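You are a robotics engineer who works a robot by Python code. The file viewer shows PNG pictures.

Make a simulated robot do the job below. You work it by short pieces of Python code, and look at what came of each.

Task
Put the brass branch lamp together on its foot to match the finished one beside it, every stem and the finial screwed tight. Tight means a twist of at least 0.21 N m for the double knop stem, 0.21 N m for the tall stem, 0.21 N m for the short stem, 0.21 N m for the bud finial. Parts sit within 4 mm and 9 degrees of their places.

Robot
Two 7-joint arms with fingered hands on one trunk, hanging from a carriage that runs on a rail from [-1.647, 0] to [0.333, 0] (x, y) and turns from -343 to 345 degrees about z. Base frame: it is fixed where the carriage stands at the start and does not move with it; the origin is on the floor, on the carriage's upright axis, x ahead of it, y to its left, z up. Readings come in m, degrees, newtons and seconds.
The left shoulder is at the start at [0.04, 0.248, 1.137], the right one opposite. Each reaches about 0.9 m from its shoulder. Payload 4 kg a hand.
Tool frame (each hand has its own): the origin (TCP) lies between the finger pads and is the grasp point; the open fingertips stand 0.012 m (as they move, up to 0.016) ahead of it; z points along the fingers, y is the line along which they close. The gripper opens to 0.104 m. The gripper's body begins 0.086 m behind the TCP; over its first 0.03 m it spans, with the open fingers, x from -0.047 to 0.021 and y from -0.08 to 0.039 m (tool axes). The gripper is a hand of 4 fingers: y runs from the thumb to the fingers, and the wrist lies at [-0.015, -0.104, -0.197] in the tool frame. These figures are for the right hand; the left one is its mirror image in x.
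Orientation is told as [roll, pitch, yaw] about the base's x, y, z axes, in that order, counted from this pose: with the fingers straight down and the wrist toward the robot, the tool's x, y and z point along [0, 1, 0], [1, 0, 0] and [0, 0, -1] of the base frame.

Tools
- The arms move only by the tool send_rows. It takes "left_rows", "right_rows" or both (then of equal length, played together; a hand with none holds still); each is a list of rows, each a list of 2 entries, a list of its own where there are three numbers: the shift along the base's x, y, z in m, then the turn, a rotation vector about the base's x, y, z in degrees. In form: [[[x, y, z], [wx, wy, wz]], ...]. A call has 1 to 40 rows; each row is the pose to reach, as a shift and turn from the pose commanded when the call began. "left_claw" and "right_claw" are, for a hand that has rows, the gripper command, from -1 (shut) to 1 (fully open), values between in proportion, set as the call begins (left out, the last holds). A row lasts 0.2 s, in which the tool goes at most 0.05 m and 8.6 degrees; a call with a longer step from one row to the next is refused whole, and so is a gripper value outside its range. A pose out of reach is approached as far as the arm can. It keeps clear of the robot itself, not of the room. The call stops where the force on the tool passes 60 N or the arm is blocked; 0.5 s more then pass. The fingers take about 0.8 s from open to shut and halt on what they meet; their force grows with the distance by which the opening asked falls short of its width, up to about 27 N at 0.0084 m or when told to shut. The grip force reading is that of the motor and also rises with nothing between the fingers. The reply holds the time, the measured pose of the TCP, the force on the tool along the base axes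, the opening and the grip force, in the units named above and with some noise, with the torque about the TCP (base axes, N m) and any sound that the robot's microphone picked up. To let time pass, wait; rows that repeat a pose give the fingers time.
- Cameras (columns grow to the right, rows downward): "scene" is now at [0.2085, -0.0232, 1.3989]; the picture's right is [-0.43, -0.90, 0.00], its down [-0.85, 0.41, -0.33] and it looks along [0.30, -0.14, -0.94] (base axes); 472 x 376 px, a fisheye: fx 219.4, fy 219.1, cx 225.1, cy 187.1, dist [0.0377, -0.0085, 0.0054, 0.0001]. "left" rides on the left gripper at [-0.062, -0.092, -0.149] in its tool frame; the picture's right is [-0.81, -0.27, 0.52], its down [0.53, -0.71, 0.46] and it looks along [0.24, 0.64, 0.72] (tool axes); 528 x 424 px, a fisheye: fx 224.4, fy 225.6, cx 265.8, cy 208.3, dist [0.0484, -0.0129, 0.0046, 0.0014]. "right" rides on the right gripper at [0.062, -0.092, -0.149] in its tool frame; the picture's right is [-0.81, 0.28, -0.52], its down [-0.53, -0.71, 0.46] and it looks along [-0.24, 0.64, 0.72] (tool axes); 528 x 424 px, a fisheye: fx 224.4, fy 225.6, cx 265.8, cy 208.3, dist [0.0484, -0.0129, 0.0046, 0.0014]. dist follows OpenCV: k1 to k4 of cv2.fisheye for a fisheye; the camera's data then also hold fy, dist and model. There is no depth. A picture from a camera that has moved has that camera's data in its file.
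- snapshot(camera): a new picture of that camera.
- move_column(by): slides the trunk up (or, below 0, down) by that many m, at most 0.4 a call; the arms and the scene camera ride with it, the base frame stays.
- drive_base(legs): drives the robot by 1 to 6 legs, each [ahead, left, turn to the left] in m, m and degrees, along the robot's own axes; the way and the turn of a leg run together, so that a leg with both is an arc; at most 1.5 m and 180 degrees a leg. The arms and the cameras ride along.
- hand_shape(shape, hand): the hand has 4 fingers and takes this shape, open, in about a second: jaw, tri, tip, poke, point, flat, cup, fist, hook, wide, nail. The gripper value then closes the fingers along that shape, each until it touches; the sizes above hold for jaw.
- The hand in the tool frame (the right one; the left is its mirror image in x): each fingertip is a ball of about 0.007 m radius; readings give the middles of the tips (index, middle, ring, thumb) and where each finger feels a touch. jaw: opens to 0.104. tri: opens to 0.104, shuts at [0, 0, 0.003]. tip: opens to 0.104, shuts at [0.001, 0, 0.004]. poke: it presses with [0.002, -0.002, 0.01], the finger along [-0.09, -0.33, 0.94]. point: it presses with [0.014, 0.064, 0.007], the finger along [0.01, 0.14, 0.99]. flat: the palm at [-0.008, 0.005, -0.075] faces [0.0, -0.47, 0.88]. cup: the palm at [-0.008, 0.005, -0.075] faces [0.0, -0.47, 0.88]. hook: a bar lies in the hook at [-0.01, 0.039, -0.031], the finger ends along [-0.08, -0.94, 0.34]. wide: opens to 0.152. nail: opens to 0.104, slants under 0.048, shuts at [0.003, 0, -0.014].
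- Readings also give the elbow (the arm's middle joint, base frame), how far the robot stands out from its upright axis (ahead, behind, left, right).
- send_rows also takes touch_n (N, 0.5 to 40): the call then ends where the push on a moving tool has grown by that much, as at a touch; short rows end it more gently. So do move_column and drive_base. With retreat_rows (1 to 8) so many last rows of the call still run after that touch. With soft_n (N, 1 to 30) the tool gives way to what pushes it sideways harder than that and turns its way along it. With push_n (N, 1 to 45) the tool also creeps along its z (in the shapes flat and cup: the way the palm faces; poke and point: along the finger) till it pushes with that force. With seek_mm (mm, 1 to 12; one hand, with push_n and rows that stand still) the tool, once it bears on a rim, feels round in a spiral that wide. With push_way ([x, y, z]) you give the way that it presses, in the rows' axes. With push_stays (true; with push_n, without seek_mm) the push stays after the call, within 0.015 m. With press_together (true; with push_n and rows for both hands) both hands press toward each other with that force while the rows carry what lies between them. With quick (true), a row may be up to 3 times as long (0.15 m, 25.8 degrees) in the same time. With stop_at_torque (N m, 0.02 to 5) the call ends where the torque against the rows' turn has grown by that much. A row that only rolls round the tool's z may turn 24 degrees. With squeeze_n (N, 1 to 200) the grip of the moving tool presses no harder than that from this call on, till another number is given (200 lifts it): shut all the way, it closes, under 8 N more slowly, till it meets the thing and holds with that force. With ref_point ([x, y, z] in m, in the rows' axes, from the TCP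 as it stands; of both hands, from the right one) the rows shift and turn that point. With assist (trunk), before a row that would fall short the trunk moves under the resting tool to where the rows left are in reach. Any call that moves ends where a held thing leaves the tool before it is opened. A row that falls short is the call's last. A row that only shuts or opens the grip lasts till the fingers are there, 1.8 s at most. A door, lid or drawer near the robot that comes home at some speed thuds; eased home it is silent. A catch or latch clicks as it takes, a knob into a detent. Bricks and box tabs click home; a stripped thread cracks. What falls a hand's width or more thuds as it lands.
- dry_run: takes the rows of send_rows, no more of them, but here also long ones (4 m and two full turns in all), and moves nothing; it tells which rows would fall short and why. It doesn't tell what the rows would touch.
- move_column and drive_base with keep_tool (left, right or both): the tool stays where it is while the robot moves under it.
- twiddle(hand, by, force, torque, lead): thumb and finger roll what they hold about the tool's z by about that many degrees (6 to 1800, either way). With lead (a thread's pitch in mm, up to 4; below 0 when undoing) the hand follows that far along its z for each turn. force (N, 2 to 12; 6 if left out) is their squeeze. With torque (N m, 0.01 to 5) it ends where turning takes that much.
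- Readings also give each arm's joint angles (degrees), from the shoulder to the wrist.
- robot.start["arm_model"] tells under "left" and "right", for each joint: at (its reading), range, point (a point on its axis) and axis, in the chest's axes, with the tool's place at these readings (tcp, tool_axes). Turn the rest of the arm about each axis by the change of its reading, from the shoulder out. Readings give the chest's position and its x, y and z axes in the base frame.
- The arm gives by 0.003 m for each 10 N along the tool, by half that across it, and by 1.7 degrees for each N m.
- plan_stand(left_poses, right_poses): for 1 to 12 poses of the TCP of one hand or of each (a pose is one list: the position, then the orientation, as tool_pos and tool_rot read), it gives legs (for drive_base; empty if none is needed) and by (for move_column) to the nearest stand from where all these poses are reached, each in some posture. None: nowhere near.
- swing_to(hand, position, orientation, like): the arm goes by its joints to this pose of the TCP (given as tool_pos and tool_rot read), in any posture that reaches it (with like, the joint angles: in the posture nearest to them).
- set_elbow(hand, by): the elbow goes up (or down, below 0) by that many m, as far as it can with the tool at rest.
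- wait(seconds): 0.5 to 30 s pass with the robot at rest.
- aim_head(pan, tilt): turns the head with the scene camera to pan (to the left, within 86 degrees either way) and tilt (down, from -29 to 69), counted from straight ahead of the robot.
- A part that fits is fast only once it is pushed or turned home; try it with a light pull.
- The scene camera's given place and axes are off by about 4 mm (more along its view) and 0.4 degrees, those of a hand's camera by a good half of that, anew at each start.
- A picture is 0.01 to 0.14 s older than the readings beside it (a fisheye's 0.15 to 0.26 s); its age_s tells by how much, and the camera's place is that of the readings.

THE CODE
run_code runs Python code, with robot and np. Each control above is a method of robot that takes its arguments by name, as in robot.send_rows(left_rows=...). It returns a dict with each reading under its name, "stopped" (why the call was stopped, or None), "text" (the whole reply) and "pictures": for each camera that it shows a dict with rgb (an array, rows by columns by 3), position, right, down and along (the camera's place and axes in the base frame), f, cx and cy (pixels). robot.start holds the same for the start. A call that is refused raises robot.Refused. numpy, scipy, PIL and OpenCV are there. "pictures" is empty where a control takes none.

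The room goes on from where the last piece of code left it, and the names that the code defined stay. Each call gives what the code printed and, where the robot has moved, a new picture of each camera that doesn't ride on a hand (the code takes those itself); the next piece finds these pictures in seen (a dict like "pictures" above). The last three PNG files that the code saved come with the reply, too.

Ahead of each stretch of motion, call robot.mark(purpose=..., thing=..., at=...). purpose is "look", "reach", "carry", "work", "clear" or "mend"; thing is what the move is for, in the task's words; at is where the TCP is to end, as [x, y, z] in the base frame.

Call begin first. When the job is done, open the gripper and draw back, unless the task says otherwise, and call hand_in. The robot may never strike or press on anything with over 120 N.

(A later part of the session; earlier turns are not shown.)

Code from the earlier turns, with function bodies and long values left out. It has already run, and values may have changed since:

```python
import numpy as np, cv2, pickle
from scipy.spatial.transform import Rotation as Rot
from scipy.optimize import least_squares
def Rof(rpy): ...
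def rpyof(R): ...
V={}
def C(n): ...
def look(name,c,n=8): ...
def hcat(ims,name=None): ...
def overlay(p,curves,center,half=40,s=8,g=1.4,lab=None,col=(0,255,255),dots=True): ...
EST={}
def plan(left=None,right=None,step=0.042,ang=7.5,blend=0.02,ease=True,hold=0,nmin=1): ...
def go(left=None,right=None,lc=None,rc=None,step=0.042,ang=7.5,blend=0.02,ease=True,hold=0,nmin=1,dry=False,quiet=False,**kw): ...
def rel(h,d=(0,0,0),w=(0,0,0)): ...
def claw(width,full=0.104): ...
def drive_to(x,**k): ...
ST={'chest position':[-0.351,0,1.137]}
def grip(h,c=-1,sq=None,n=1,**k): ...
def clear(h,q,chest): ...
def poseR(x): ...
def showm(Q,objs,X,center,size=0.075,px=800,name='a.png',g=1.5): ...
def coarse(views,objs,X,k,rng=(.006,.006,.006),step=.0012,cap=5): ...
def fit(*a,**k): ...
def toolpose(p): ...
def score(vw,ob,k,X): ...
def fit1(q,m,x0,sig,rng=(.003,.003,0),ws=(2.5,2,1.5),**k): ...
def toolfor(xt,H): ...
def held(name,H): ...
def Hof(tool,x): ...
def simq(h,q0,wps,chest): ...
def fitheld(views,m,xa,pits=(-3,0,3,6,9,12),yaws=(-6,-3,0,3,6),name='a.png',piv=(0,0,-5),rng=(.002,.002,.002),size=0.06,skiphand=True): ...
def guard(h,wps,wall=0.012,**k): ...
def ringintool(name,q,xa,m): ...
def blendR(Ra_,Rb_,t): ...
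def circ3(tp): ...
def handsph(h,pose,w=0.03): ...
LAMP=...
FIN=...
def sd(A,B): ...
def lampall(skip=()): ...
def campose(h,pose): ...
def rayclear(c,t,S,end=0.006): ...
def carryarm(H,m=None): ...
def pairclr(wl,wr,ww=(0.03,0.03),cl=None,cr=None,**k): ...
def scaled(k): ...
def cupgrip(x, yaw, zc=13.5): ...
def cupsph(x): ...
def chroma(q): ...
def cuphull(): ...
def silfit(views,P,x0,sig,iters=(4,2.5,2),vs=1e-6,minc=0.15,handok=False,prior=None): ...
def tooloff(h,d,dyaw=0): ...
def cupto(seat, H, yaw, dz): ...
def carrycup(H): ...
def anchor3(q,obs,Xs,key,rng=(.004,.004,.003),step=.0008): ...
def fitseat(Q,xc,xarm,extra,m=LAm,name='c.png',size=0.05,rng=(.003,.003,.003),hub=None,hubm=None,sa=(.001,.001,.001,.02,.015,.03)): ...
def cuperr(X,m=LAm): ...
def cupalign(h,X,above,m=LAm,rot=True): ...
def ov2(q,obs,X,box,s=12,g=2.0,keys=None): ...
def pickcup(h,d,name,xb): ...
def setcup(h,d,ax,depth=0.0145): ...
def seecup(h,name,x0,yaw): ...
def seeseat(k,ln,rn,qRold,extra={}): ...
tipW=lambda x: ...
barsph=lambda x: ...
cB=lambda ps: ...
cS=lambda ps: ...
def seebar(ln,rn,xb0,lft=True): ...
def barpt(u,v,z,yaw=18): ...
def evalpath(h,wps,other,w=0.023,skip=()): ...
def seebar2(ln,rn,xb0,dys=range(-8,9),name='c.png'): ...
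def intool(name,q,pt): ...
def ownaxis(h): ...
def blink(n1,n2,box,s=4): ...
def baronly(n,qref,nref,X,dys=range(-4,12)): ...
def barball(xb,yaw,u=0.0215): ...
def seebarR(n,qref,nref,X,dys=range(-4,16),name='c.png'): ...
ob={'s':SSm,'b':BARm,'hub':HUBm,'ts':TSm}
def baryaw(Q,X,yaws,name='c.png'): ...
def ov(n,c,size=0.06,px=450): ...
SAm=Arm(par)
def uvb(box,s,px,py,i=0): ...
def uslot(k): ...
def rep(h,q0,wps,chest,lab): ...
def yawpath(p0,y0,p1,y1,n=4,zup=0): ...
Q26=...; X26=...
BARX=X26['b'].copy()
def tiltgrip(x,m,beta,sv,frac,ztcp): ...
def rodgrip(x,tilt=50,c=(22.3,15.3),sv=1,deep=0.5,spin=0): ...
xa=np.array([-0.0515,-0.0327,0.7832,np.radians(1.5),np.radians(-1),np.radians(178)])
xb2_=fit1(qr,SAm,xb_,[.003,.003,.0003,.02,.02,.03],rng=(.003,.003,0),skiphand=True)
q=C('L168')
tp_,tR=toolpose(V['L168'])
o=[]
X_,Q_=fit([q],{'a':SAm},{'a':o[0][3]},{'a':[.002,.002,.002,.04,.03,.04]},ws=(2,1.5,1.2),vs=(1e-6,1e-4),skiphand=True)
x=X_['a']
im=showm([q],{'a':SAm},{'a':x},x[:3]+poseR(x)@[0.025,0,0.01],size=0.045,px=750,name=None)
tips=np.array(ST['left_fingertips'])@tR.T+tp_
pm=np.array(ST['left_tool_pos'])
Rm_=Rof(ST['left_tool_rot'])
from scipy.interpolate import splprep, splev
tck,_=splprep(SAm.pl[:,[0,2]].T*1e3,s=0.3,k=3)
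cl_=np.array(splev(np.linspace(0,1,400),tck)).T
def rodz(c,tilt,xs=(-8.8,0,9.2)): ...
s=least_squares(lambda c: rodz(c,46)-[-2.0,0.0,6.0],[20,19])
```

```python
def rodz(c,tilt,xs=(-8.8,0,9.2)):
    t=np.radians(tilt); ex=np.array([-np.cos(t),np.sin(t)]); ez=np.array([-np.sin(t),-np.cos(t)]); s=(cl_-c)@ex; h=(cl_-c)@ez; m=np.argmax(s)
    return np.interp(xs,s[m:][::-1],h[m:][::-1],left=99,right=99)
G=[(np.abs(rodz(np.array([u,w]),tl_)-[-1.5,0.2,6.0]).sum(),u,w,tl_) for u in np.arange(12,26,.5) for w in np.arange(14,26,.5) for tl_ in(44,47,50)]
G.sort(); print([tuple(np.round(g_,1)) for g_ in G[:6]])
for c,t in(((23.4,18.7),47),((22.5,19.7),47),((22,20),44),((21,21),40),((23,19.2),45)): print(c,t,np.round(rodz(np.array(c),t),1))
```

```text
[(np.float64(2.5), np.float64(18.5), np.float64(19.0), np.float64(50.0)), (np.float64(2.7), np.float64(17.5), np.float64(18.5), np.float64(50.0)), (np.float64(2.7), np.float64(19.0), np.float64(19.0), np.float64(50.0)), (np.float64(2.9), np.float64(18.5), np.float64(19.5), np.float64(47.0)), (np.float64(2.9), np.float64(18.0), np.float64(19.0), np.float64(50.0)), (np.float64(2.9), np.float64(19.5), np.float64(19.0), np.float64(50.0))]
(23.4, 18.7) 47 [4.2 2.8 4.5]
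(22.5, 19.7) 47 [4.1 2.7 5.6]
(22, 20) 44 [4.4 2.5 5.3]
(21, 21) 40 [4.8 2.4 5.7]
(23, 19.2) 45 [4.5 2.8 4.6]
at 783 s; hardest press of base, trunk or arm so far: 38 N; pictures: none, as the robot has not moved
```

```python
r=grip('left',claw(0.014),n=1)
r=go(left=[rel('left',[-0.0043,0.0003,0.0])],hold=0)
r=grip('left',-1,sq=6,n=3)
```

```text
t 784.2 stopped: None chest [-0.4619, -0.0002, 1.4623]
  left [-0.0713, -0.0315, 0.8031] [47.4, 6.9, -83.1] F [-0.1, 0.2, 0.8] T [0.01, 0.0, 0.03] w 0.0155 g 0.0 tri q [-5.0, 5.7, -45.9, 72.3, -34.4, -15.3, -26.4] elb [-0.4252, 0.2612, 1.1333]
  > left_mean force: [0.38, 0.0, 0.22]
  > left_touch: [[-0.0129, 0.0138, 0.0115], -, -, -]
  > left joints allow a turn about the tool's z of: [110.0, -10.0]
  tips [[-0.0073, 0.0141, 0.0042], [0.0087, 0.0149, 0.005], [0.025, -0.0069, -0.0564], [0.0, -0.0158, 0.0038]]
t 784.9 stopped: None chest [-0.4619, -0.0002, 1.4622]
  left [-0.0749, -0.0305, 0.8036] [47.3, 6.8, -83.1] F [0.2, 0.4, 0.0] T [0.01, 0.0, 0.03] w 0.016 g 0.0 tri q [-5.7, 5.8, -45.7, 72.8, -34.8, -15.3, -26.4] elb [-0.4285, 0.258, 1.1379]
  > left joints allow a turn about the tool's z of: [110.0, -10.0]
t 786.6 stopped: None chest [-0.4619, -0.0002, 1.4622]
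  left [-0.0751, -0.0307, 0.8036] [47.4, 6.8, -83.1] F [-0.1, -0.3, 0.2] T [-0.02, 0.02, -0.03] w 0.0043 g 5.4 tri q [-5.7, 5.8, -45.7, 72.8, -34.9, -15.3, -26.4] elb [-0.4285, 0.258, 1.1379]
  > left_mean force: [-0.18, -0.16, 0.2]
  > left_touch: [[-0.0086, 0.0037, 0.0034], [0.0086, 0.0034, 0.0036], -, [0.0, -0.0064, 0.003]]
  > left joints allow a turn about the tool's z of: [110.0, -10.0]
  tips [[-0.0077, 0.0093, 0.0041], [0.0088, 0.0069, 0.0037], [0.0244, -0.0061, -0.0631], [-0.0004, -0.0108, 0.0022]]
at 787 s; hardest press of base, trunk or arm so far: 38 N; pictures: scene
```

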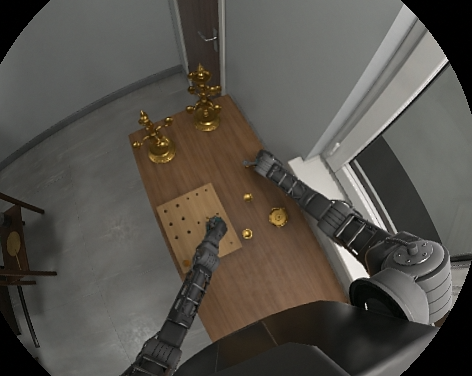

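```python
robot.mark(purpose='carry',thing='first short arm to the near socket of the bar hub',at=[0.334,0.026,1.032])
r=go(left=[rel('left',[0,0,0.028])],step=0.005,ease=False,touch_n=5,hold=1,lc=-1,squeeze_n=8); print(r['left_fingertips'])
look('L169','left'); q=C('L169'); tp_,tR=toolpose(V['L169'])
H1=Hof(rodgrip(np.zeros(6),47,(20.6,17.0),spin=10,deep=0),np.zeros(6)); x0=held('L169',H1)
xa3,Qh=fitheld([q],SAm,x0,pits=(-4,0,4),yaws=(-4,0,4),name='c.png',piv=(21,0,17),size=0.05,skiphand=False,rng=(.001,.002,.002))
```

```text
t 788.3 stopped: None chest [-0.4619, -0.0002, 1.4622]
  left [-0.0766, -0.031, 0.8312] [47.4, 6.7, -83.1] F [0.4, -0.1, -1.6] T [-0.03, 0.0, -0.01] w 0.005 g 7.7 tri q [-5.3, 9.5, -49.1, 80.4, -29.7, -21.0, -28.1] elb [-0.4322, 0.28, 1.1388]
  > left_touch: [[-0.0092, 0.0037, 0.0027], [0.0092, 0.0015, 0.0038], -, [-0.0002, -0.0048, 0.0022]]
  > left joints allow a turn about the tool's z of: [120.0, -10.0]
[[-0.009, 0.0092, 0.004], [0.0088, 0.0069, 0.0037], [0.0245, -0.0047, -0.0658], [-0.0004, -0.0108, 0.0022]]
[(579, 4, 4), (573, 0, 4), (554, -4, 4), (485, -4, 0)]
  a [-0.0509 -0.0276  0.8146] tilt [  -1.7   -2.2 -174.7] sd [1.2 1.  1.1] [0.7 0.4 0.4]
  pts [(0, 'a', 125, 0.21)]
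at 788 s; hardest press of base, trunk or arm so far: 38 N; pictures: scene, c.png
```

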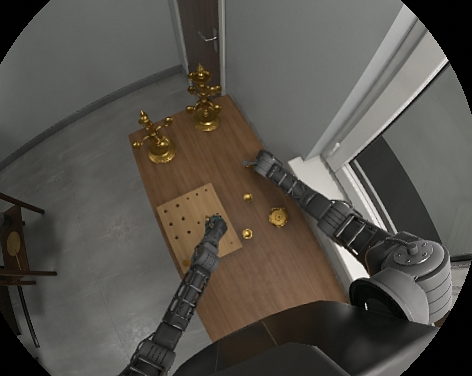

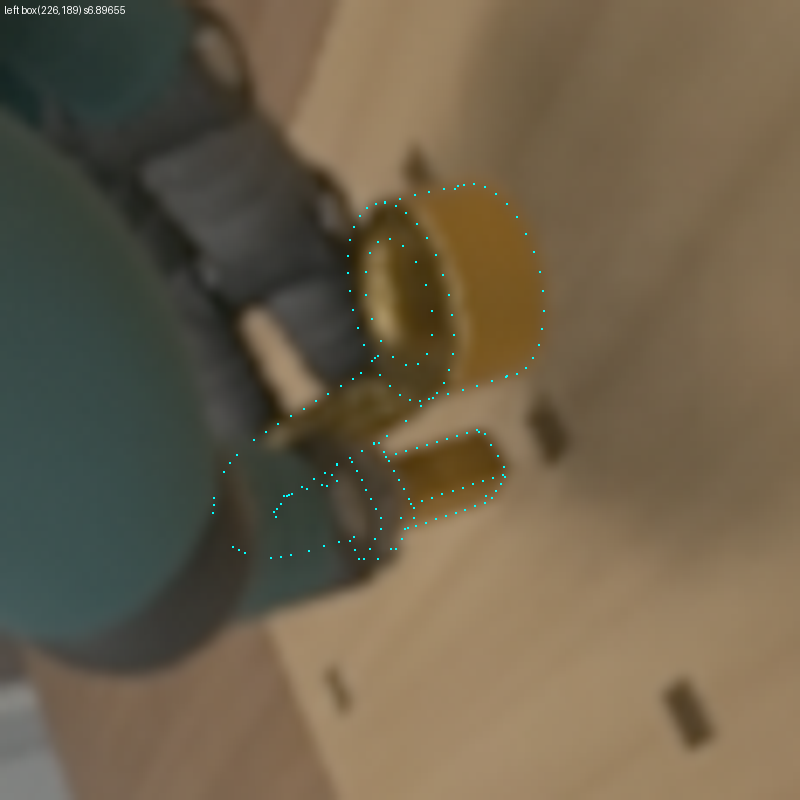

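```python
H1=Hof((tp_+(Qh[0]['position']-q['position']),tR),xa3); print(np.round(H1[0]*1e3,1))
robot.mark(purpose='reach',thing='second short arm',at=[0.0798,-0.3440,0.774])
r=go(right=[tooloff('right',(-0.3,0.6,9))],step=0.002,ease=False,touch_n=1.5)
look('R170','right'); qr=C('R170'); xb3_=fit1(qr,SAm,xb2_,[.003,.003,.0003,.02,.02,.03],rng=(.003,.003,0),skiphand=True); H2=ringintool('R170',qr,xb3_,SAm); print(r['right_fingertips'])
showm([qr],{'a':SAm},{'a':xb3_},xb3_[:3]+poseR(xb3_)@[0.025,0,0.0],size=0.05,px=750,name='c.png')
```

```text
[ 3.7  2.3 30.1]
t 789.8 stopped: stopped in row 5 (right hand): the force on the tool changed by as much as was asked; the commanded pose now lies on the row's line, as far along as the tool got chest [-0.4619, -0.0002, 1.4622]
  right [0.0792, -0.3442, 0.774] [7.0, 3.7, -44.9] F [-0.3, -0.2, 0.5] T [-0.04, 0.0, 0.0] w 0.0359 g 0.1 tri q [16.9, 17.8, -26.3, 49.8, -9.1, -40.4, 78.9] elb [-0.3059, -0.3339, 1.1688]
  > right_touch: [-, [-0.0128, 0.0224, 0.0118], -, -]
  > right joints allow a turn about the tool's z of: [40.0, -40.0]
  > stopped in row 5 (right hand): the force on the tool changed by as much as was asked; the commanded pose now lies on the row's line, as far along as the tool got
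  a [ 0.0954 -0.3003  0.7768] tilt [  18.2   -6.8 -108.7] sd [0.1 0.2 0.3] [0.5 0.4 0.3]
  pts [(0, 'a', 172, 0.41)]
ring in tool [-0.8  0.7  7.1] [-0.186  0.074 -0.98 ]
[[0.009, 0.0251, 0.0028], [-0.0088, 0.0257, 0.0036], [-0.0247, -0.0073, -0.0555], [0.0, -0.0259, 0.0027]]
at 790 s; hardest press of base, trunk or arm so far: 38 N; pictures: scene, c.png
```

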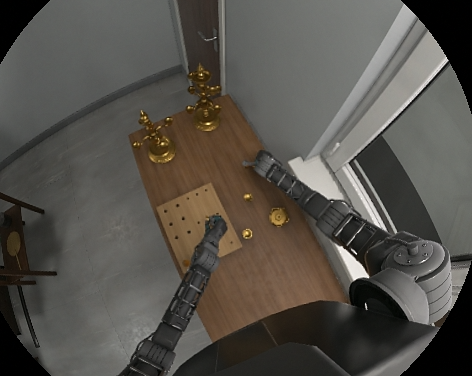

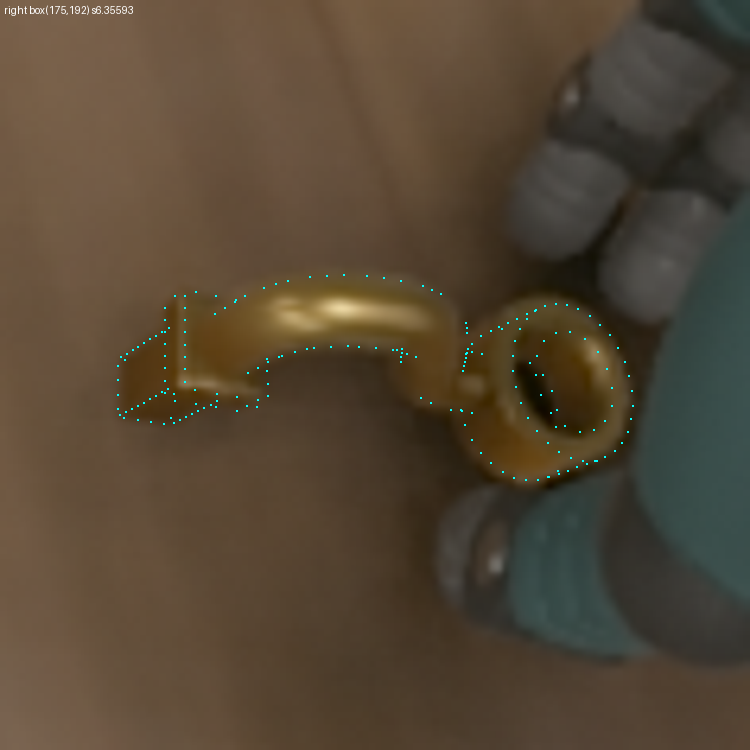

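```python
r=grip('right',-1,sq=10,n=5); print(circ3(r['right_fingertips']), r['left_touch'], r['left_finger_force'])
look('R171','right'); qr=C('R171'); xb4_,Qh=fitheld([qr],SAm,xb3_,pits=(-4,0,4),yaws=(-4,0,4),name='c.png',piv=(48,0,6),size=0.05,skiphand=True); H2=ringintool('R171',Qh[0],xb4_,SAm)
```

```text
t 791.9 stopped: None chest [-0.462, -0.0002, 1.4622]
  right [0.0789, -0.3443, 0.7737] [7.0, 3.9, -44.9] F [-0.8, 0.3, 0.1] T [0.02, 0.0, 0.03] w 0.0138 g 8.3 tri q [16.9, 17.8, -26.3, 49.8, -9.0, -40.3, 78.9] elb [-0.3059, -0.3339, 1.1688]
  > right_mean force: [-0.06, -0.06, 0.18]
  > right_touch: [[0.006, 0.0095, 0.0045], [-0.0063, 0.0073, 0.0036], -, [0.0022, -0.0091, 0.0039]]
  > right joints allow a turn about the tool's z of: [40.0, -40.0]
  tips [[0.0089, 0.0151, 0.0043], [-0.0089, 0.0106, 0.0036], [-0.0252, -0.0056, -0.0646], [0.0, -0.0144, 0.0026]]
(array([3.1, 0.8]), np.float64(15.5)) [[-0.0085, 0.0031, 0.0031], [0.009, 0.003, 0.0033], None, [0.0012, -0.0061, 0.0029]] 8.4
[(425, 0, -4), (413, 4, -4), (379, -4, -4), (323, 0, 0)]
  a [ 0.1017 -0.3002  0.7783] tilt [  19.6   -7.9 -113.7] sd [1.  1.  1.2] [0.7 0.6 0.5]
  pts [(0, 'a', 130, 0.31)]
ring in tool [2.6 1.5 7.3] [-0.215  0.078 -0.973]
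at 792 s; hardest press of base, trunk or arm so far: 38 N; pictures: scene, c.png
```

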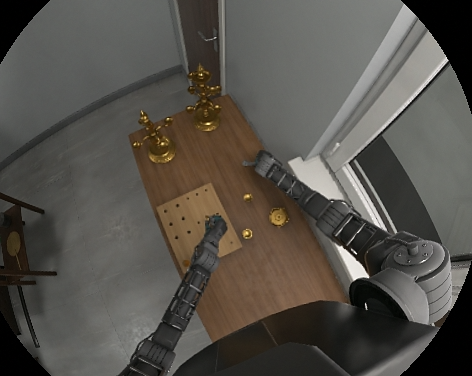

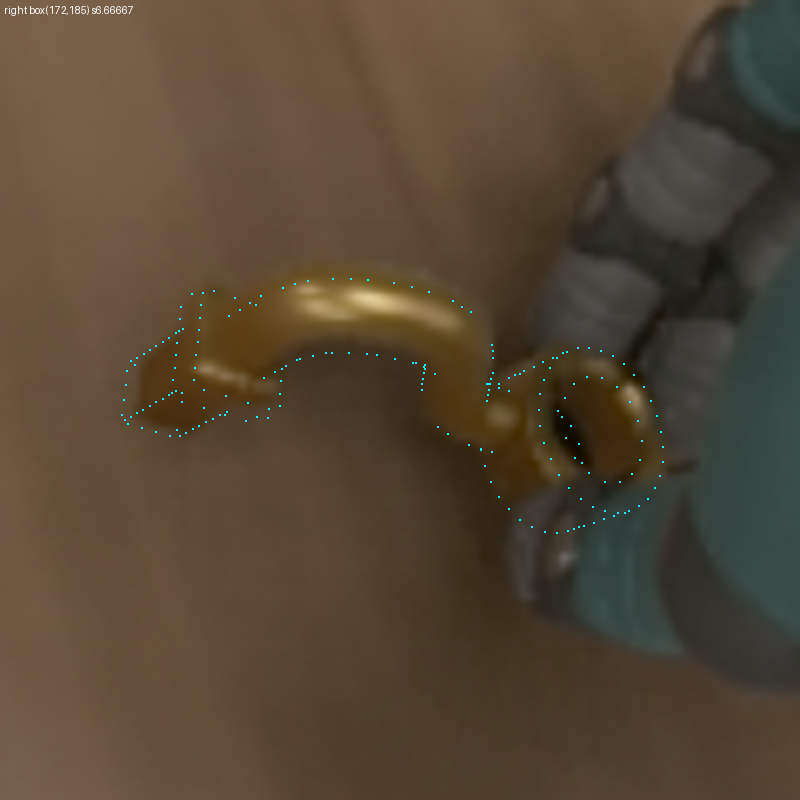

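```python
r=grip('right',claw(0.026),n=1)
r=go(right=[rel('right',np.r_[(EST['right'][1]@[0.0026,0.0004,0])[:2],0])],hold=0,quiet=True)
r=grip('right',-1,sq=10,n=5); print(circ3(r['right_fingertips']))
look('R172','right'); qr=C('R172'); xb5_,Qh=fitheld([qr],SAm,xb4_,pits=(-4,0,4),yaws=(-4,0,4),name='c.png',piv=(48,0,6),size=0.05,skiphand=True); H2=ringintool('R172',Qh[0],xb5_,SAm)
```

```text
t 793.2 stopped: None chest [-0.4619, -0.0002, 1.4622]
  right [0.079, -0.3444, 0.7739] [7.0, 3.9, -44.9] F [0.4, 0.2, 0.5] T [0.0, 0.0, -0.01] w 0.0271 g 0.1 tri q [16.9, 17.8, -26.3, 49.8, -9.0, -40.4, 78.9] elb [-0.3059, -0.3339, 1.1688]
  > right_mean force: [0.05, -0.01, 0.08]
  > right joints allow a turn about the tool's z of: [40.0, -40.0]
  tips [[0.0083, 0.0199, 0.0041], [-0.0088, 0.0202, 0.0042], [-0.025, -0.0076, -0.056], [0.0003, -0.0217, 0.0033]]
t 795.9 stopped: None chest [-0.4619, -0.0002, 1.4622]
  right [0.0815, -0.3428, 0.7744] [7.0, 3.9, -44.9] F [0.2, 0.6, 0.2] T [0.0, -0.02, -0.02] w 0.0141 g 9.7 tri q [17.3, 17.5, -26.4, 49.3, -9.1, -40.3, 78.9] elb [-0.3028, -0.3329, 1.1726]
  > right_mean force: [0.03, -0.13, 0.07]
  > right_touch: [[0.0082, 0.0091, 0.0032], [-0.0044, 0.0078, 0.0023], -, [0.0015, -0.0099, 0.0032]]
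  > right joints allow a turn about the tool's z of: [40.0, -40.0]
  tips [[0.0087, 0.0121, 0.0046], [-0.0086, 0.0127, 0.0031], [-0.0247, -0.0049, -0.0643], [-0.0003, -0.0161, 0.0032]]
(array([-0.4, -0.5]), np.float64(15.6))
[(577, -4, 0), (573, -4, -4), (559, 0, 0), (530, 0, -4)]
  a [ 0.1043 -0.3002  0.774 ] tilt [  15.9   -7.  -114.5] sd [1.  1.  1.2] [0.7 0.5 0.4]
  pts [(0, 'a', 142, 0.25)]
ring in tool [0.6 3.3 8.3] [-0.159  0.044 -0.986]
at 796 s; hardest press of base, trunk or arm so far: 38 N; pictures: scene, c.png
```

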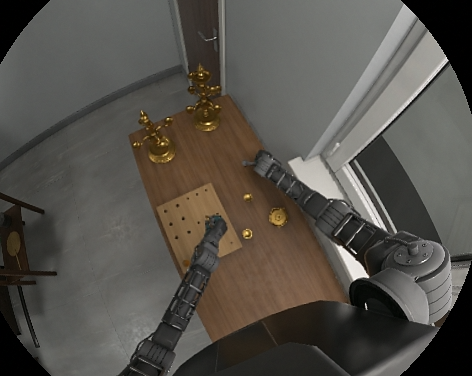

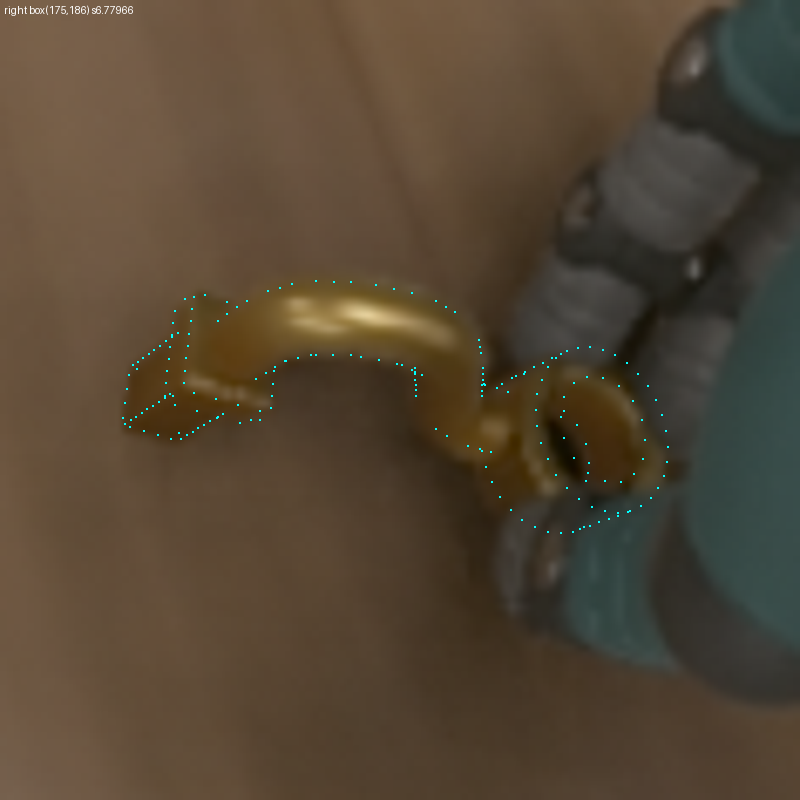

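```python
robot.mark(purpose='carry',thing='second short arm to the far socket of the bar hub',at=[0.440,0.063,1.022])
r=go(right=[rel('right',[0,0,0.03])],step=0.006,hold=2); print(circ3(r['right_fingertips']), r['left_touch'], r['left_finger_force'])
look('R173','right'); qr=C('R173'); x0=held('R173',H2)
xb6_,Qh=fitheld([qr],SAm,x0,pits=(-16,-12,-8,-4,0),yaws=(-6,-3,0,3),name='c.png',piv=(48,0,8),size=0.05,skiphand=True,rng=(.003,.003,.002)); H2=ringintool('R173',Qh[0],xb6_,SAm)
```

```text
t 798.1 stopped: None chest [-0.462, -0.0002, 1.4622]
  right [0.082, -0.3432, 0.8053] [7.0, 3.9, -44.9] F [0.9, -0.4, -1.3] T [-0.01, 0.0, -0.01] w 0.0154 g 10.6 tri q [14.1, 20.2, -25.2, 59.5, -6.6, -46.5, 76.6] elb [-0.3191, -0.3497, 1.1695]
  > right_mean force: [-0.19, -0.04, -0.47]
  > right_touch: [[0.0067, 0.0089, 0.0047], [-0.0046, 0.0069, 0.0028], -, [0.0021, -0.0097, 0.0032]]
  > right joints allow a turn about the tool's z of: [60.0, -40.0]
(array([-0.4,  0.2]), np.float64(14.9)) [[-0.0075, 0.0032, 0.0037], [0.0088, 0.0029, 0.0047], None, [0.0013, -0.0054, 0.0031]] 7.9
[(617, -8, -3), (617, -4, -3), (591, -4, 0), (574, -8, -6)]
  a [ 0.1056 -0.3012  0.7966] tilt [  11.8   -2.8 -117.1] sd [1.  1.  1.1] [0.6 0.5 0.4]
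  pts [(0, 'a', 151, 0.24)]
ring in tool [-0.2  3.1 10.3] [-0.056  0.044 -0.997]
at 798 s; hardest press of base, trunk or arm so far: 38 N; pictures: scene, c.png
```

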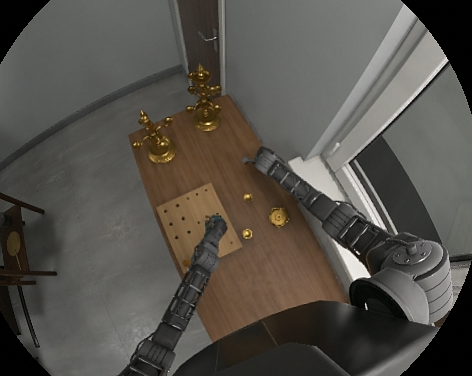

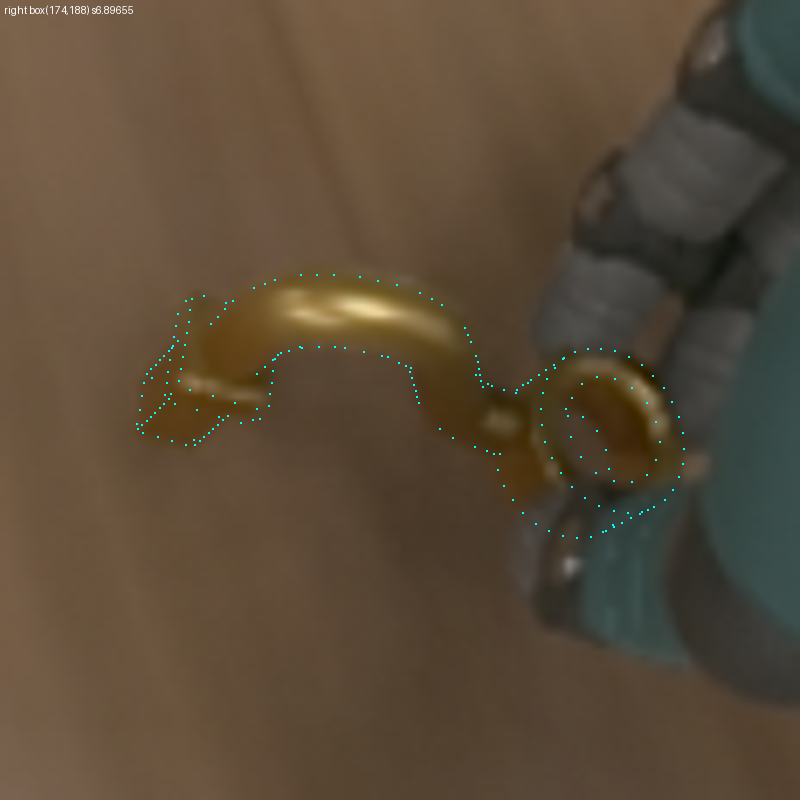

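```python
def fixdepth(H,h,pt,axis,val):
    cam=np.array([(0.062 if h=='right' else -0.062),-0.092,-0.149]); p=H[0]+H[1]@np.array(pt)/1e3; ray=p-cam; t=(val/1e3-p[axis])/ray[axis]; print('moved',np.round(ray*t*1e3,1),'->',np.round((p+ray*t)*1e3,1)); return (H[0]+ray*t,H[1])
H2c=fixdepth(H2,'right',(48.3,0,6.5),1,0.5)
H1c=fixdepth(H1,'left',(20.6,0,17),2,3.3)
cxF=-0.16; dx=cxF-ST['chest position'][0]; ch=np.array(ST['chest position']); ch2=ch+[dx,0,0]
x0t=uslot(0); x0t[:3]+=poseR(x0t)@[0.010,0,0.0176+0.009]; t0=toolfor(x0t,H2c); print('pre k0',np.round(t0[0],4),np.round(rpyof(t0[1])))
x2t=uslot(2); x2t[:3]+=poseR(x2t)@[0.010,0,0.0176+0.009]; t2=toolfor(x2t,H1c); print('pre k2',np.round(t2[0],4),np.round(rpyof(t2[1])))
stR=(np.array([0.40,-0.075,1.075]),Rof([0,0,62]))
hole0=uslot(0)[:3]+[0,0,0.005]
for pos,dyaw in(((0.34,0.125,1.06),-42),((0.36,0.135,1.05),-50),((0.345,0.12,1.07),-50),((0.37,0.14,1.06),-58)):
    R=Rot.from_rotvec([0,0,dyaw],degrees=True).as_matrix()@t2[1]; ps=(np.array(pos),R); c,a=campose('left',ps); d=hole0-c; S=np.vstack([handsph('left',ps,0.004),carryarm(H1c,SAm)(ps)])
    print(pos,dyaw,np.round(c,3),'dist %.3f off-axis %d az %d el %d'%(np.linalg.norm(d),np.degrees(np.arccos(d@a/np.linalg.norm(d))),np.degrees(np.arctan2(d[1],d[0])),np.degrees(np.arcsin(-d[2]/np.linalg.norm(d)))),'ray stem %.3f own %.3f'%(rayclear(c,hole0,LAMP['ss']),rayclear(c,hole0,np.delete(S,np.s_[-len(carryarm(H1c,SAm)(ps))-2:-len(carryarm(H1c,SAm)(ps))],0))),'lamp %.3f right %.3f'%(sd(S,lampall()),sd(S,handsph('right',t0,0.035))))
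    rep('left',ST['left_joint angles'],[(np.array([0.25,0.02,0.93]),EST['left'][1]),ps],ch2,'   ')
```

```text
moved [ 1.7 -2.6 -4.4] -> [1.5 0.5 5.9]
moved [-0.2 -0.2 -0.4] -> [ 0.9 -1.   3.3]
pre k0 [0.451  0.066  1.0509] [-3. -3. 92.]
pre k2 [0.3242 0.0205 1.057 ] [ 45.   9. -69.]
(0.34, 0.125, 1.06) -42 [0.23  0.255 1.134] dist 0.290 off-axis 11 az -51 el 23 ray stem 0.010 own 0.000 lamp 0.056 right 0.065
    left m31 j6min 21 err 0.000 [ 46.  57. -76. 110.  74. -27. -86.] [0.03 0.5  1.33] ymin 0.28 [0.639 0.358 0.392]
(0.36, 0.135, 1.05) -50 [0.269 0.279 1.124] dist 0.285 off-axis 10 az -61 el 22 ray stem 0.011 own -0.001 lamp 0.057 right 0.053
    left m32 j6min 20 err 0.000 [  52.   55.  -82.  101.  100.  -29. -114.] [0.05 0.5  1.34] ymin 0.28 [0.643 0.351 0.396]
(0.345, 0.12, 1.07) -50 [0.254 0.264 1.144] dist 0.288 off-axis 13 az -56 el 26 ray stem 0.011 own -0.002 lamp 0.048 right 0.058
    left m32 j6min 21 err 0.000 [  51.   56.  -79.  107.   92.  -30. -105.] [0.04 0.5  1.34] ymin 0.28 [0.643 0.368 0.394]
(0.37, 0.14, 1.06) -58 [0.3   0.295 1.134] dist 0.290 off-axis 10 az -68 el 23 ray stem 0.012 own 0.001 lamp 0.061 right 0.044
    left m32 j6min 18 err 0.000 [  54.   54.  -81.   96.  112.  -38. -130.] [0.06 0.49 1.34] ymin 0.28 [0.643 0.364 0.405]
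at 798 s; hardest press of base, trunk or arm so far: 38 N; pictures: none, as the robot has not moved
```

```python
RHs=np.vstack([handsph('right',t0,0.035),handsph('right',toolfor(uslot(0),H2c),0.035),handsph('right',(t0[0]+[0,-0.04,0.02],t0[1]),0.015)])
obst=np.vstack([lampall(),RHs]); g=np.random.default_rng(5); res=[]; cA=carryarm(H1c,SAm); occl=np.vstack([LAMP['ss'],LAMP['c1'],handsph('right',toolfor(uslot(0),H2c),0.012)])
for i in range(30000):
    ps=(g.uniform([0.30,0.08,0.93],[0.50,0.26,1.10]),Rof(g.uniform([10,-30,-120],[70,35,-20])))
    c,a=campose('left',ps); d=hole0-c; D=np.linalg.norm(d); an=np.degrees(np.arccos(d@a/D)); el=np.degrees(np.arcsin(-d[2]/D)); az=np.degrees(np.arctan2(d[1],d[0]))
    if an>48 or D>0.20 or not 12<el<40 or not -75<az<-30: continue
    Sh=handsph('left',ps,0.004); A=cA(ps); cl=sd(np.vstack([Sh,A]),obst)
    if cl<0.02: continue
    rc=min(rayclear(c,hole0,occl),rayclear(c,hole0,np.vstack([Sh[:-2],A]))-0.012)
    if rc<0.002: continue
    res.append((D,an,el,az,cl,rc,ps))
res.sort(key=lambda t:t[0]); print(len(res))
for t in res[:14]:
    q,m_,a_,e=simq('left',ST['left_joint angles'],[(np.array([0.25,0.08,0.93]),EST['left'][1]),t[6]],ch2); print(np.round(t[:6],3),np.round(t[6][0],3),np.round(rpyof(t[6][1])),'m%d j6 %d'%(m_,a_),np.round(q))
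```

```text
69
[  0.152  46.937  19.276 -59.382   0.022   0.011] [0.488 0.171 0.983] [ 17. -21. -38.] m32 j6 21 [ 21.  26. -35.  79.  27. -24. -11.]
[  0.153  47.343  12.217 -52.751   0.023   0.011] [0.466 0.185 0.959] [ 23. -13. -39.] m32 j6 21 [ 17.  22. -31.  81.  14. -32. -12.]
[  0.153  46.725  28.327 -46.445   0.029   0.01 ] [0.467 0.179 1.012] [ 12. -27. -21.] m32 j6 21 [  7.  13. -17.  90.   4. -29.   0.]
[  0.156  41.806  21.984 -38.862   0.021   0.008] [0.413 0.183 0.951] [ 16.  -1. -28.] m32 j6 21 [ 12.  17. -26.  88.   8. -53.  -5.]
[  0.159  45.647  15.973 -50.301   0.021   0.01 ] [0.476 0.182 1.013] [ 27. -29. -38.] m32 j6 18 [  9.  20. -23.  88.   5. -19.  -8.]
[  0.164  47.162  30.807 -42.383   0.029   0.009] [0.382 0.204 0.951] [ 16.  19. -32.] m32 j6 21 [ 20.  18. -30.  85.  14. -74. -12.]
[  0.166  47.257  28.928 -37.872   0.021   0.008] [0.456 0.187 1.062] [ 36. -26. -33.] m32 j6 21 [  2.   9. -16. 100. -18. -31.  -6.]
[  0.167  42.68   24.237 -38.006   0.026   0.008] [0.435 0.195 1.009] [ 26. -16. -27.] m32 j6 21 [  4.  14. -19.  97.  -8. -41.  -3.]
[  0.17   44.253  21.006 -47.077   0.036   0.01 ] [0.416 0.193 0.947] [ 12.  -2. -30.] m32 j6 21 [ 14.  23. -28.  86.  19. -49.  -7.]
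[  0.171  43.604  32.944 -37.8     0.024   0.008] [0.414 0.205 1.   ] [ 26.   2. -26.] m32 j6 21 [ 12.  16. -25.  95.  -3. -63.  -6.]
[  0.172  45.021  31.669 -52.686   0.033   0.011] [0.436 0.2   0.98 ] [ 14.  -1. -30.] m32 j6 21 [ 18.  22. -28.  87.  18. -54.  -8.]
[  0.172  45.551  15.081 -52.915   0.039   0.011] [0.441 0.192 0.948] [ 14.  -9. -36.] m32 j6 21 [ 17.  27. -33.  82.  26. -37. -11.]
[  0.173  44.768  16.747 -38.073   0.032   0.008] [0.441 0.199 1.034] [ 35. -28. -32.] m30 j6 21 [ -2.   8. -13.  98. -18. -23.  -6.]
[  0.174  44.971  18.29  -39.085   0.027   0.008] [0.403 0.203 0.956] [ 27.   8. -37.] m32 j6 21 [ 14.  21. -31.  90.   5. -58. -13.]
at 798 s; hardest press of base, trunk or arm so far: 38 N; pictures: none, as the robot has not moved
```

```python
vL=(np.array([0.435,0.195,1.009]),Rof([26,-16,-27])); sh_=np.array([dx,0,0])
wl=[rel('left',[0,0.005,0.04]),(np.array([0.04,0.10,0.96]),blendR(EST['left'][1],vL[1],0.55)),(vL[0]-sh_,vL[1])]
pr,Rr=EST['right']
wr=[(pr+[0.0,0.03,0.05],Rr),(np.array([0.11,-0.17,0.97]),Rof([0,0,-10])),(stR[0]-sh_,stR[1])]
pairclr(wl,wr,(0.004,0.012),cl=cA,cr=carryarm(H2c,SAm)); qRn=guard('right',wr); rep('left',ST['left_joint angles'],wl,ch,'')
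for s in np.linspace(0,1,7):
    SL=np.vstack([handsph('left',(vL[0]-sh_*(1-s),vL[1]),0.004),cA((vL[0]-sh_*(1-s),vL[1]))]); ps=(stR[0]-sh_*(1-s),stR[1]); SR=np.vstack([handsph('right',ps,0.012),carryarm(H2c,SAm)(ps)])
    print(round(s,2),round(sd(SL,lampall()),3),round(sd(SR,lampall()),3),round(sd(SR,FIN),3),np.round(clear('right',qRn,ch+sh_*s),3))
rep('right',qRn,[(t0[0]+[0.005,-0.03,0.012],t0[1]),t0],ch2,'final')
go(left=wl,right=wr,dry=True,step=0.035,ang=6.5)
```

```text
18 rows; hand-hand [210 199 179 162 147 136 129 129 137 140 141 145 151 160 163 162 164 166]
right clr [0.029 0.135 0.284] q [ 39.  29. -48.  89.  61. -63. -24.] elb [-0.219 -0.385  1.246] margin j2 43 min|j6| 47
 left m32 j6min 21 err 0.000 [  4.  11. -17.  97.  -8. -41.  -7.] [-0.37  0.3   1.14] ymin 0.28 [0.553 0.252 0.496]
0.0 0.184 0.213 0.283 [0.068 0.356 0.285]
0.17 0.14 0.18 0.246 [0.034 0.356 0.245]
0.33 0.1 0.157 0.212 [0.004 0.356 0.209]
0.5 0.071 0.118 0.179 [-0.012  0.356  0.178]
0.67 0.063 0.089 0.141 [-0.012  0.356  0.147]
0.83 0.07 0.07 0.108 [-0.012  0.356  0.112]
1.0 0.093 0.075 0.087 [-0.012  0.356  0.086]
final right m22 j6min 63 err 0.000 [ 55.  -0. -52.  44.  75. -65. -68.] [ 0.16 -0.22  1.29] ymin -0.39 [0.148 0.374 0.12 ]
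20 rows: every row is in reach
left fingertips at the last pose, as now bent (base frame): [[0.14, 0.185, 1.005], [0.145, 0.2, 1.012], [0.109, 0.2, 1.075], [0.126, 0.201, 1.004]]
right fingertips at the last pose, as now bent (base frame): [[0.096, -0.059, 1.071], [0.111, -0.069, 1.072], [0.117, -0.091, 1.141], [0.09, -0.088, 1.073]]
at 798 s; hardest press of base, trunk or arm so far: 38 N; pictures: scene
```

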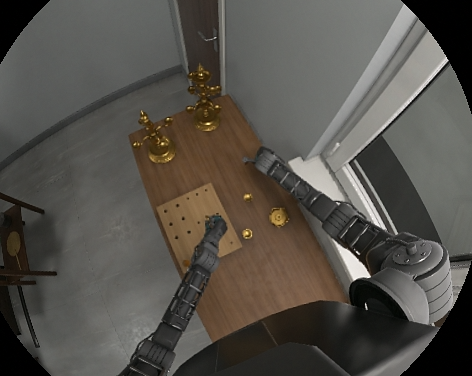

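```python
cA2=carryarm(H2c,SAm)
for pos,yw in(((0.45,-0.05,1.07),70),((0.46,-0.04,1.07),80),((0.47,-0.04,1.06),75),((0.45,-0.03,1.08),85),((0.47,-0.05,1.05),70)):
    st=(np.array(pos),Rof([0,0,yw])); wr=[(pr+[0.0,0.03,0.05],Rr),(np.array([0.13,-0.16,0.97]),Rof([0,0,-5])),(st[0]-sh_,st[1])]
    print(pos,yw)
    try: qRn=guard('right',wr)
    except AssertionError: continue
    o=[]
    for s in np.linspace(0,1,13):
        ps=(st[0]-sh_*(1-s),st[1]); SR=np.vstack([handsph('right',ps,0.012),cA2(ps)]); o.append([sd(SR,lampall()),sd(SR,FIN),*clear('right',qRn,ch+sh_*s)])
    print('    sweep',np.round(np.min(o,0),3))
```

```text
(0.45, -0.05, 1.07) 70
right clr [0.029 0.135 0.236] q [ 47.  19. -49.  70.  67. -65. -40.] elb [-0.178 -0.332  1.263] margin j2 42 min|j6| 47
    sweep [0.043 0.097 0.041 0.373 0.076]
(0.46, -0.04, 1.07) 80
right clr [0.029 0.135 0.217] q [ 51.  14. -49.  60.  73. -69. -55.] elb [-0.159 -0.306  1.278] margin j2 37 min|j6| 47
    sweep [0.035 0.105 0.067 0.387 0.077]
(0.47, -0.04, 1.06) 75
right clr [0.029 0.135 0.21 ] q [ 51.  13. -49.  58.  71. -66. -51.] elb [-0.16  -0.302  1.275] margin j2 36 min|j6| 47
    sweep [0.03  0.097 0.071 0.383 0.07 ]
(0.45, -0.03, 1.08) 85
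right clr [0.029 0.135 0.227] q [ 52.  14. -50.  60.  75. -71. -57.] elb [-0.157 -0.303  1.281] margin j2 37 min|j6| 47
    sweep [0.031 0.12  0.07  0.391 0.089]
(0.47, -0.05, 1.05) 70
right clr [0.029 0.135 0.208] q [ 49.  15. -49.  61.  69. -63. -46.] elb [-0.168 -0.312  1.268] margin j2 38 min|j6| 47
    sweep [0.036 0.083 0.061 0.375 0.058]
at 798 s; hardest press of base, trunk or arm so far: 38 N; pictures: none, as the robot has not moved
```

```python
stR=(np.array([0.46,-0.045,1.065]),Rof([0,0,76])); wr=[(pr+[0.0,0.03,0.05],Rr),(np.array([0.13,-0.16,0.97]),Rof([0,0,-5])),(stR[0]-sh_,stR[1])]
guard('right',wr); pairclr(wl,wr,(0.004,0.012),cl=cA,cr=cA2)
rows,tg=plan(wl,wr,0.035,6.5); r=robot.dry_run(**rows); print(r['text'][:30]); assert 'every row' in r['text']
robot.mark(purpose='carry',thing='both short arms to the lamp',at=[float(v) for v in t0[0]])
r=go(left=wl,right=wr,step=0.035,ang=6.5)
assert not r['stopped'] and r['right_finger_force']>4 and r['left_finger_force']>4
print(circ3(r['right_fingertips']))
r=drive_to(cxF); print(circ3(r['right_fingertips']))
```

```text
right clr [0.029 0.135 0.218] q [ 50.  16. -49.  62.  71. -67. -50.] elb [-0.165 -0.314  1.272] margin j2 39 min|j6| 47
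19 rows; hand-hand [210 199 181 165 152 142 135 132 136 143 139 138 141 146 152 151 145 142 142]
every row is in reach
left fin
t 803.0 stopped: None chest [-0.462, -0.0002, 1.4624]
  left [0.1335, 0.1936, 1.0085] [26.0, -16.0, -27.1] F [-0.4, 0.3, -1.0] T [0.0, 0.03, -0.03] w 0.0036 g 7.8 tri q [4.2, 13.5, -19.0, 97.0, -8.7, -41.4, -2.6] elb [-0.3675, 0.3135, 1.1497]
  right [0.1561, -0.0449, 1.066] [0.0, 0.3, 76.0] F [-1.1, 1.0, -0.4] T [-0.02, 0.0, 0.0] w 0.0141 g 9.2 tri q [49.9, 15.5, -49.5, 62.4, 71.1, -66.6, -49.8] elb [-0.1631, -0.3147, 1.2724]
  > left_touch: [[-0.0084, 0.0025, 0.0028], [0.0072, 0.0032, 0.0042], -, [0.0002, -0.0063, 0.0031]]
  > right_touch: [[0.0072, 0.009, 0.0042], [-0.0053, 0.007, 0.0033], -, [0.0012, -0.0103, 0.0031]]
  > left joints allow a turn about the tool's z of: [220.0, -30.0]
  > right joints allow a turn about the tool's z of: [160.0, -40.0]
(array([ 0.9, -0.2]), np.float64(14.6))
t 805.4 stopped: None chest [-0.1582, -0.001, 1.4618]
  left [0.4363, 0.1941, 1.0097] [26.0, -16.0, -27.1] F [0.6, 0.3, -1.4] T [0.0, -0.01, -0.03] w 0.0036 g 8.1 tri q [4.2, 13.6, -19.0, 97.0, -8.6, -41.4, -2.7] elb [-0.0629, 0.3139, 1.1484]
  right [0.4601, -0.0441, 1.0658] [0.0, 0.3, 75.9] F [0.5, -0.4, -1.0] T [0.04, -0.01, 0.03] w 0.0142 g 9.8 tri q [49.9, 15.6, -49.5, 62.4, 71.0, -66.6, -49.7] elb [0.1375, -0.314, 1.2732]
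  > left_touch: [[-0.0079, 0.0028, 0.0033], [0.0075, 0.0035, 0.0039], -, [0.0006, -0.0058, 0.003]]
  > right_touch: [[0.0073, 0.0093, 0.0036], [-0.0053, 0.0072, 0.0036], -, [0.0017, -0.0098, 0.0026]]
(array([ 0.9, -0.6]), np.float64(14.9))
at 805 s; hardest press of base, trunk or arm so far: 38 N; pictures: scene
```

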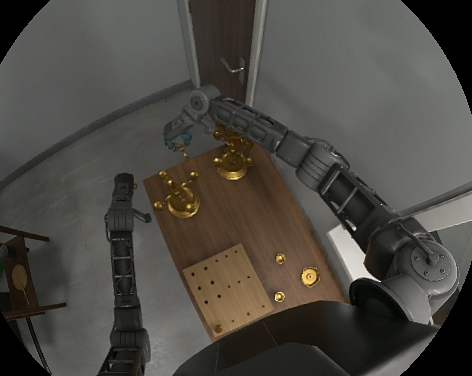

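```python
look('L174','left'); look('R174','right')
qr=C('R174'); x0=held('R174',H2c)
xb7_,Qh=fitheld([qr],SAm,x0,pits=(-8,-4,0),yaws=(-3,0,3),name='b.png',piv=(48,0,8),size=0.05,skiphand=True,rng=(.002,.002,.002)); H2=ringintool('R174',Qh[0],xb7_,SAm); H2c=fixdepth(H2,'right',(48.3,0,6.5),1,0.0)
Xs={'s':X26['s'],'b':BARX,'hub':X26['hub'],'ts':X26['ts']}
vw=[anchor3(C('L174'),ob,Xs,'s',rng=(.006,.006,.004),step=.0008),anchor3(qr,ob,Xs,'s',rng=(.007,.007,0),step=.0007),Q26[0]]
print([np.round(v['position']-C(n)['position'],4) for v,n in zip(vw,('L174','R174'))])
SG4={'s':[.0007,.0007,.0005,.004,.004],'b':[.0015,.0015,.0005,.005,.005,.03],'hub':[.0003,.0003,.0003,.002,.002,.02],'ts':[.0005,.0005,.0005,.003,.003]}
X27,Q27=fit(vw,ob,Xs,SG4,ws=(2.5,2,1.5,1.2),vs=(.0015,.15),skiphand=True)
showm(Q27[:2],ob,X27,np.array([0.3728,0.0396,1.0]),size=0.09,px=850,name='c.png')
```

```text
[(703, -4, 0), (656, 0, 0), (653, -4, -3), (652, 0, 3)]
  a [ 0.4125 -0.0473  1.052 ] tilt [-3.9 -0.2  2.8] sd [1.  1.  1.1] [0.7 0.6 0.5]
  pts [(0, 'a', 124, 0.28)]
ring in tool [-0.1  0.3  6.2] [ 0.018  0.061 -0.998]
moved [ 0.2 -0.3 -0.5] -> [0.1 0.  5.7]
[array([-0.0052,  0.0052,  0.004 ]), array([0.0007, 0.0007, 0.    ])]
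  s [0.3722 0.0379 1.013 ] tilt [-0.1 -0.2  0. ] sd [0.3 0.3 0.3] [0.2 0.2 0. ]
  b [0.375  0.0403 0.9914] tilt [-0.2  0.  20. ] sd [0.3 0.3 0.2] [0.2 0.2 0.3]
  hub [0.373  0.0399 0.8844] tilt [ 0.1 -0.  15.9] sd [0.2 0.2 0.2] [0.1 0.1 0.2]
  ts [0.3727 0.039  0.9047] tilt [-0.  -0.1 -0. ] sd [0.3 0.3 0.3] [0.1 0.2 0. ]
  pts [(0, 's', 87, 0.42), (0, 'b', 123, 0.25), (0, 'hub', 165, 0.34), (0, 'ts', 83, 0.38), (1, 's', 86, 0.24), (1, 'b', 95, 0.47), (1, 'hub', 199, 0.34), (1, 'ts', 77, 0.29), (2, 's', 76, 0.19), (2, 'b', 38, 0.22), (2, 'hub', 174, 0.32), (2, 'ts', 84, 0.27)]
at 805 s; hardest press of base, trunk or arm so far: 38 N; pictures: b.png, c.png
```

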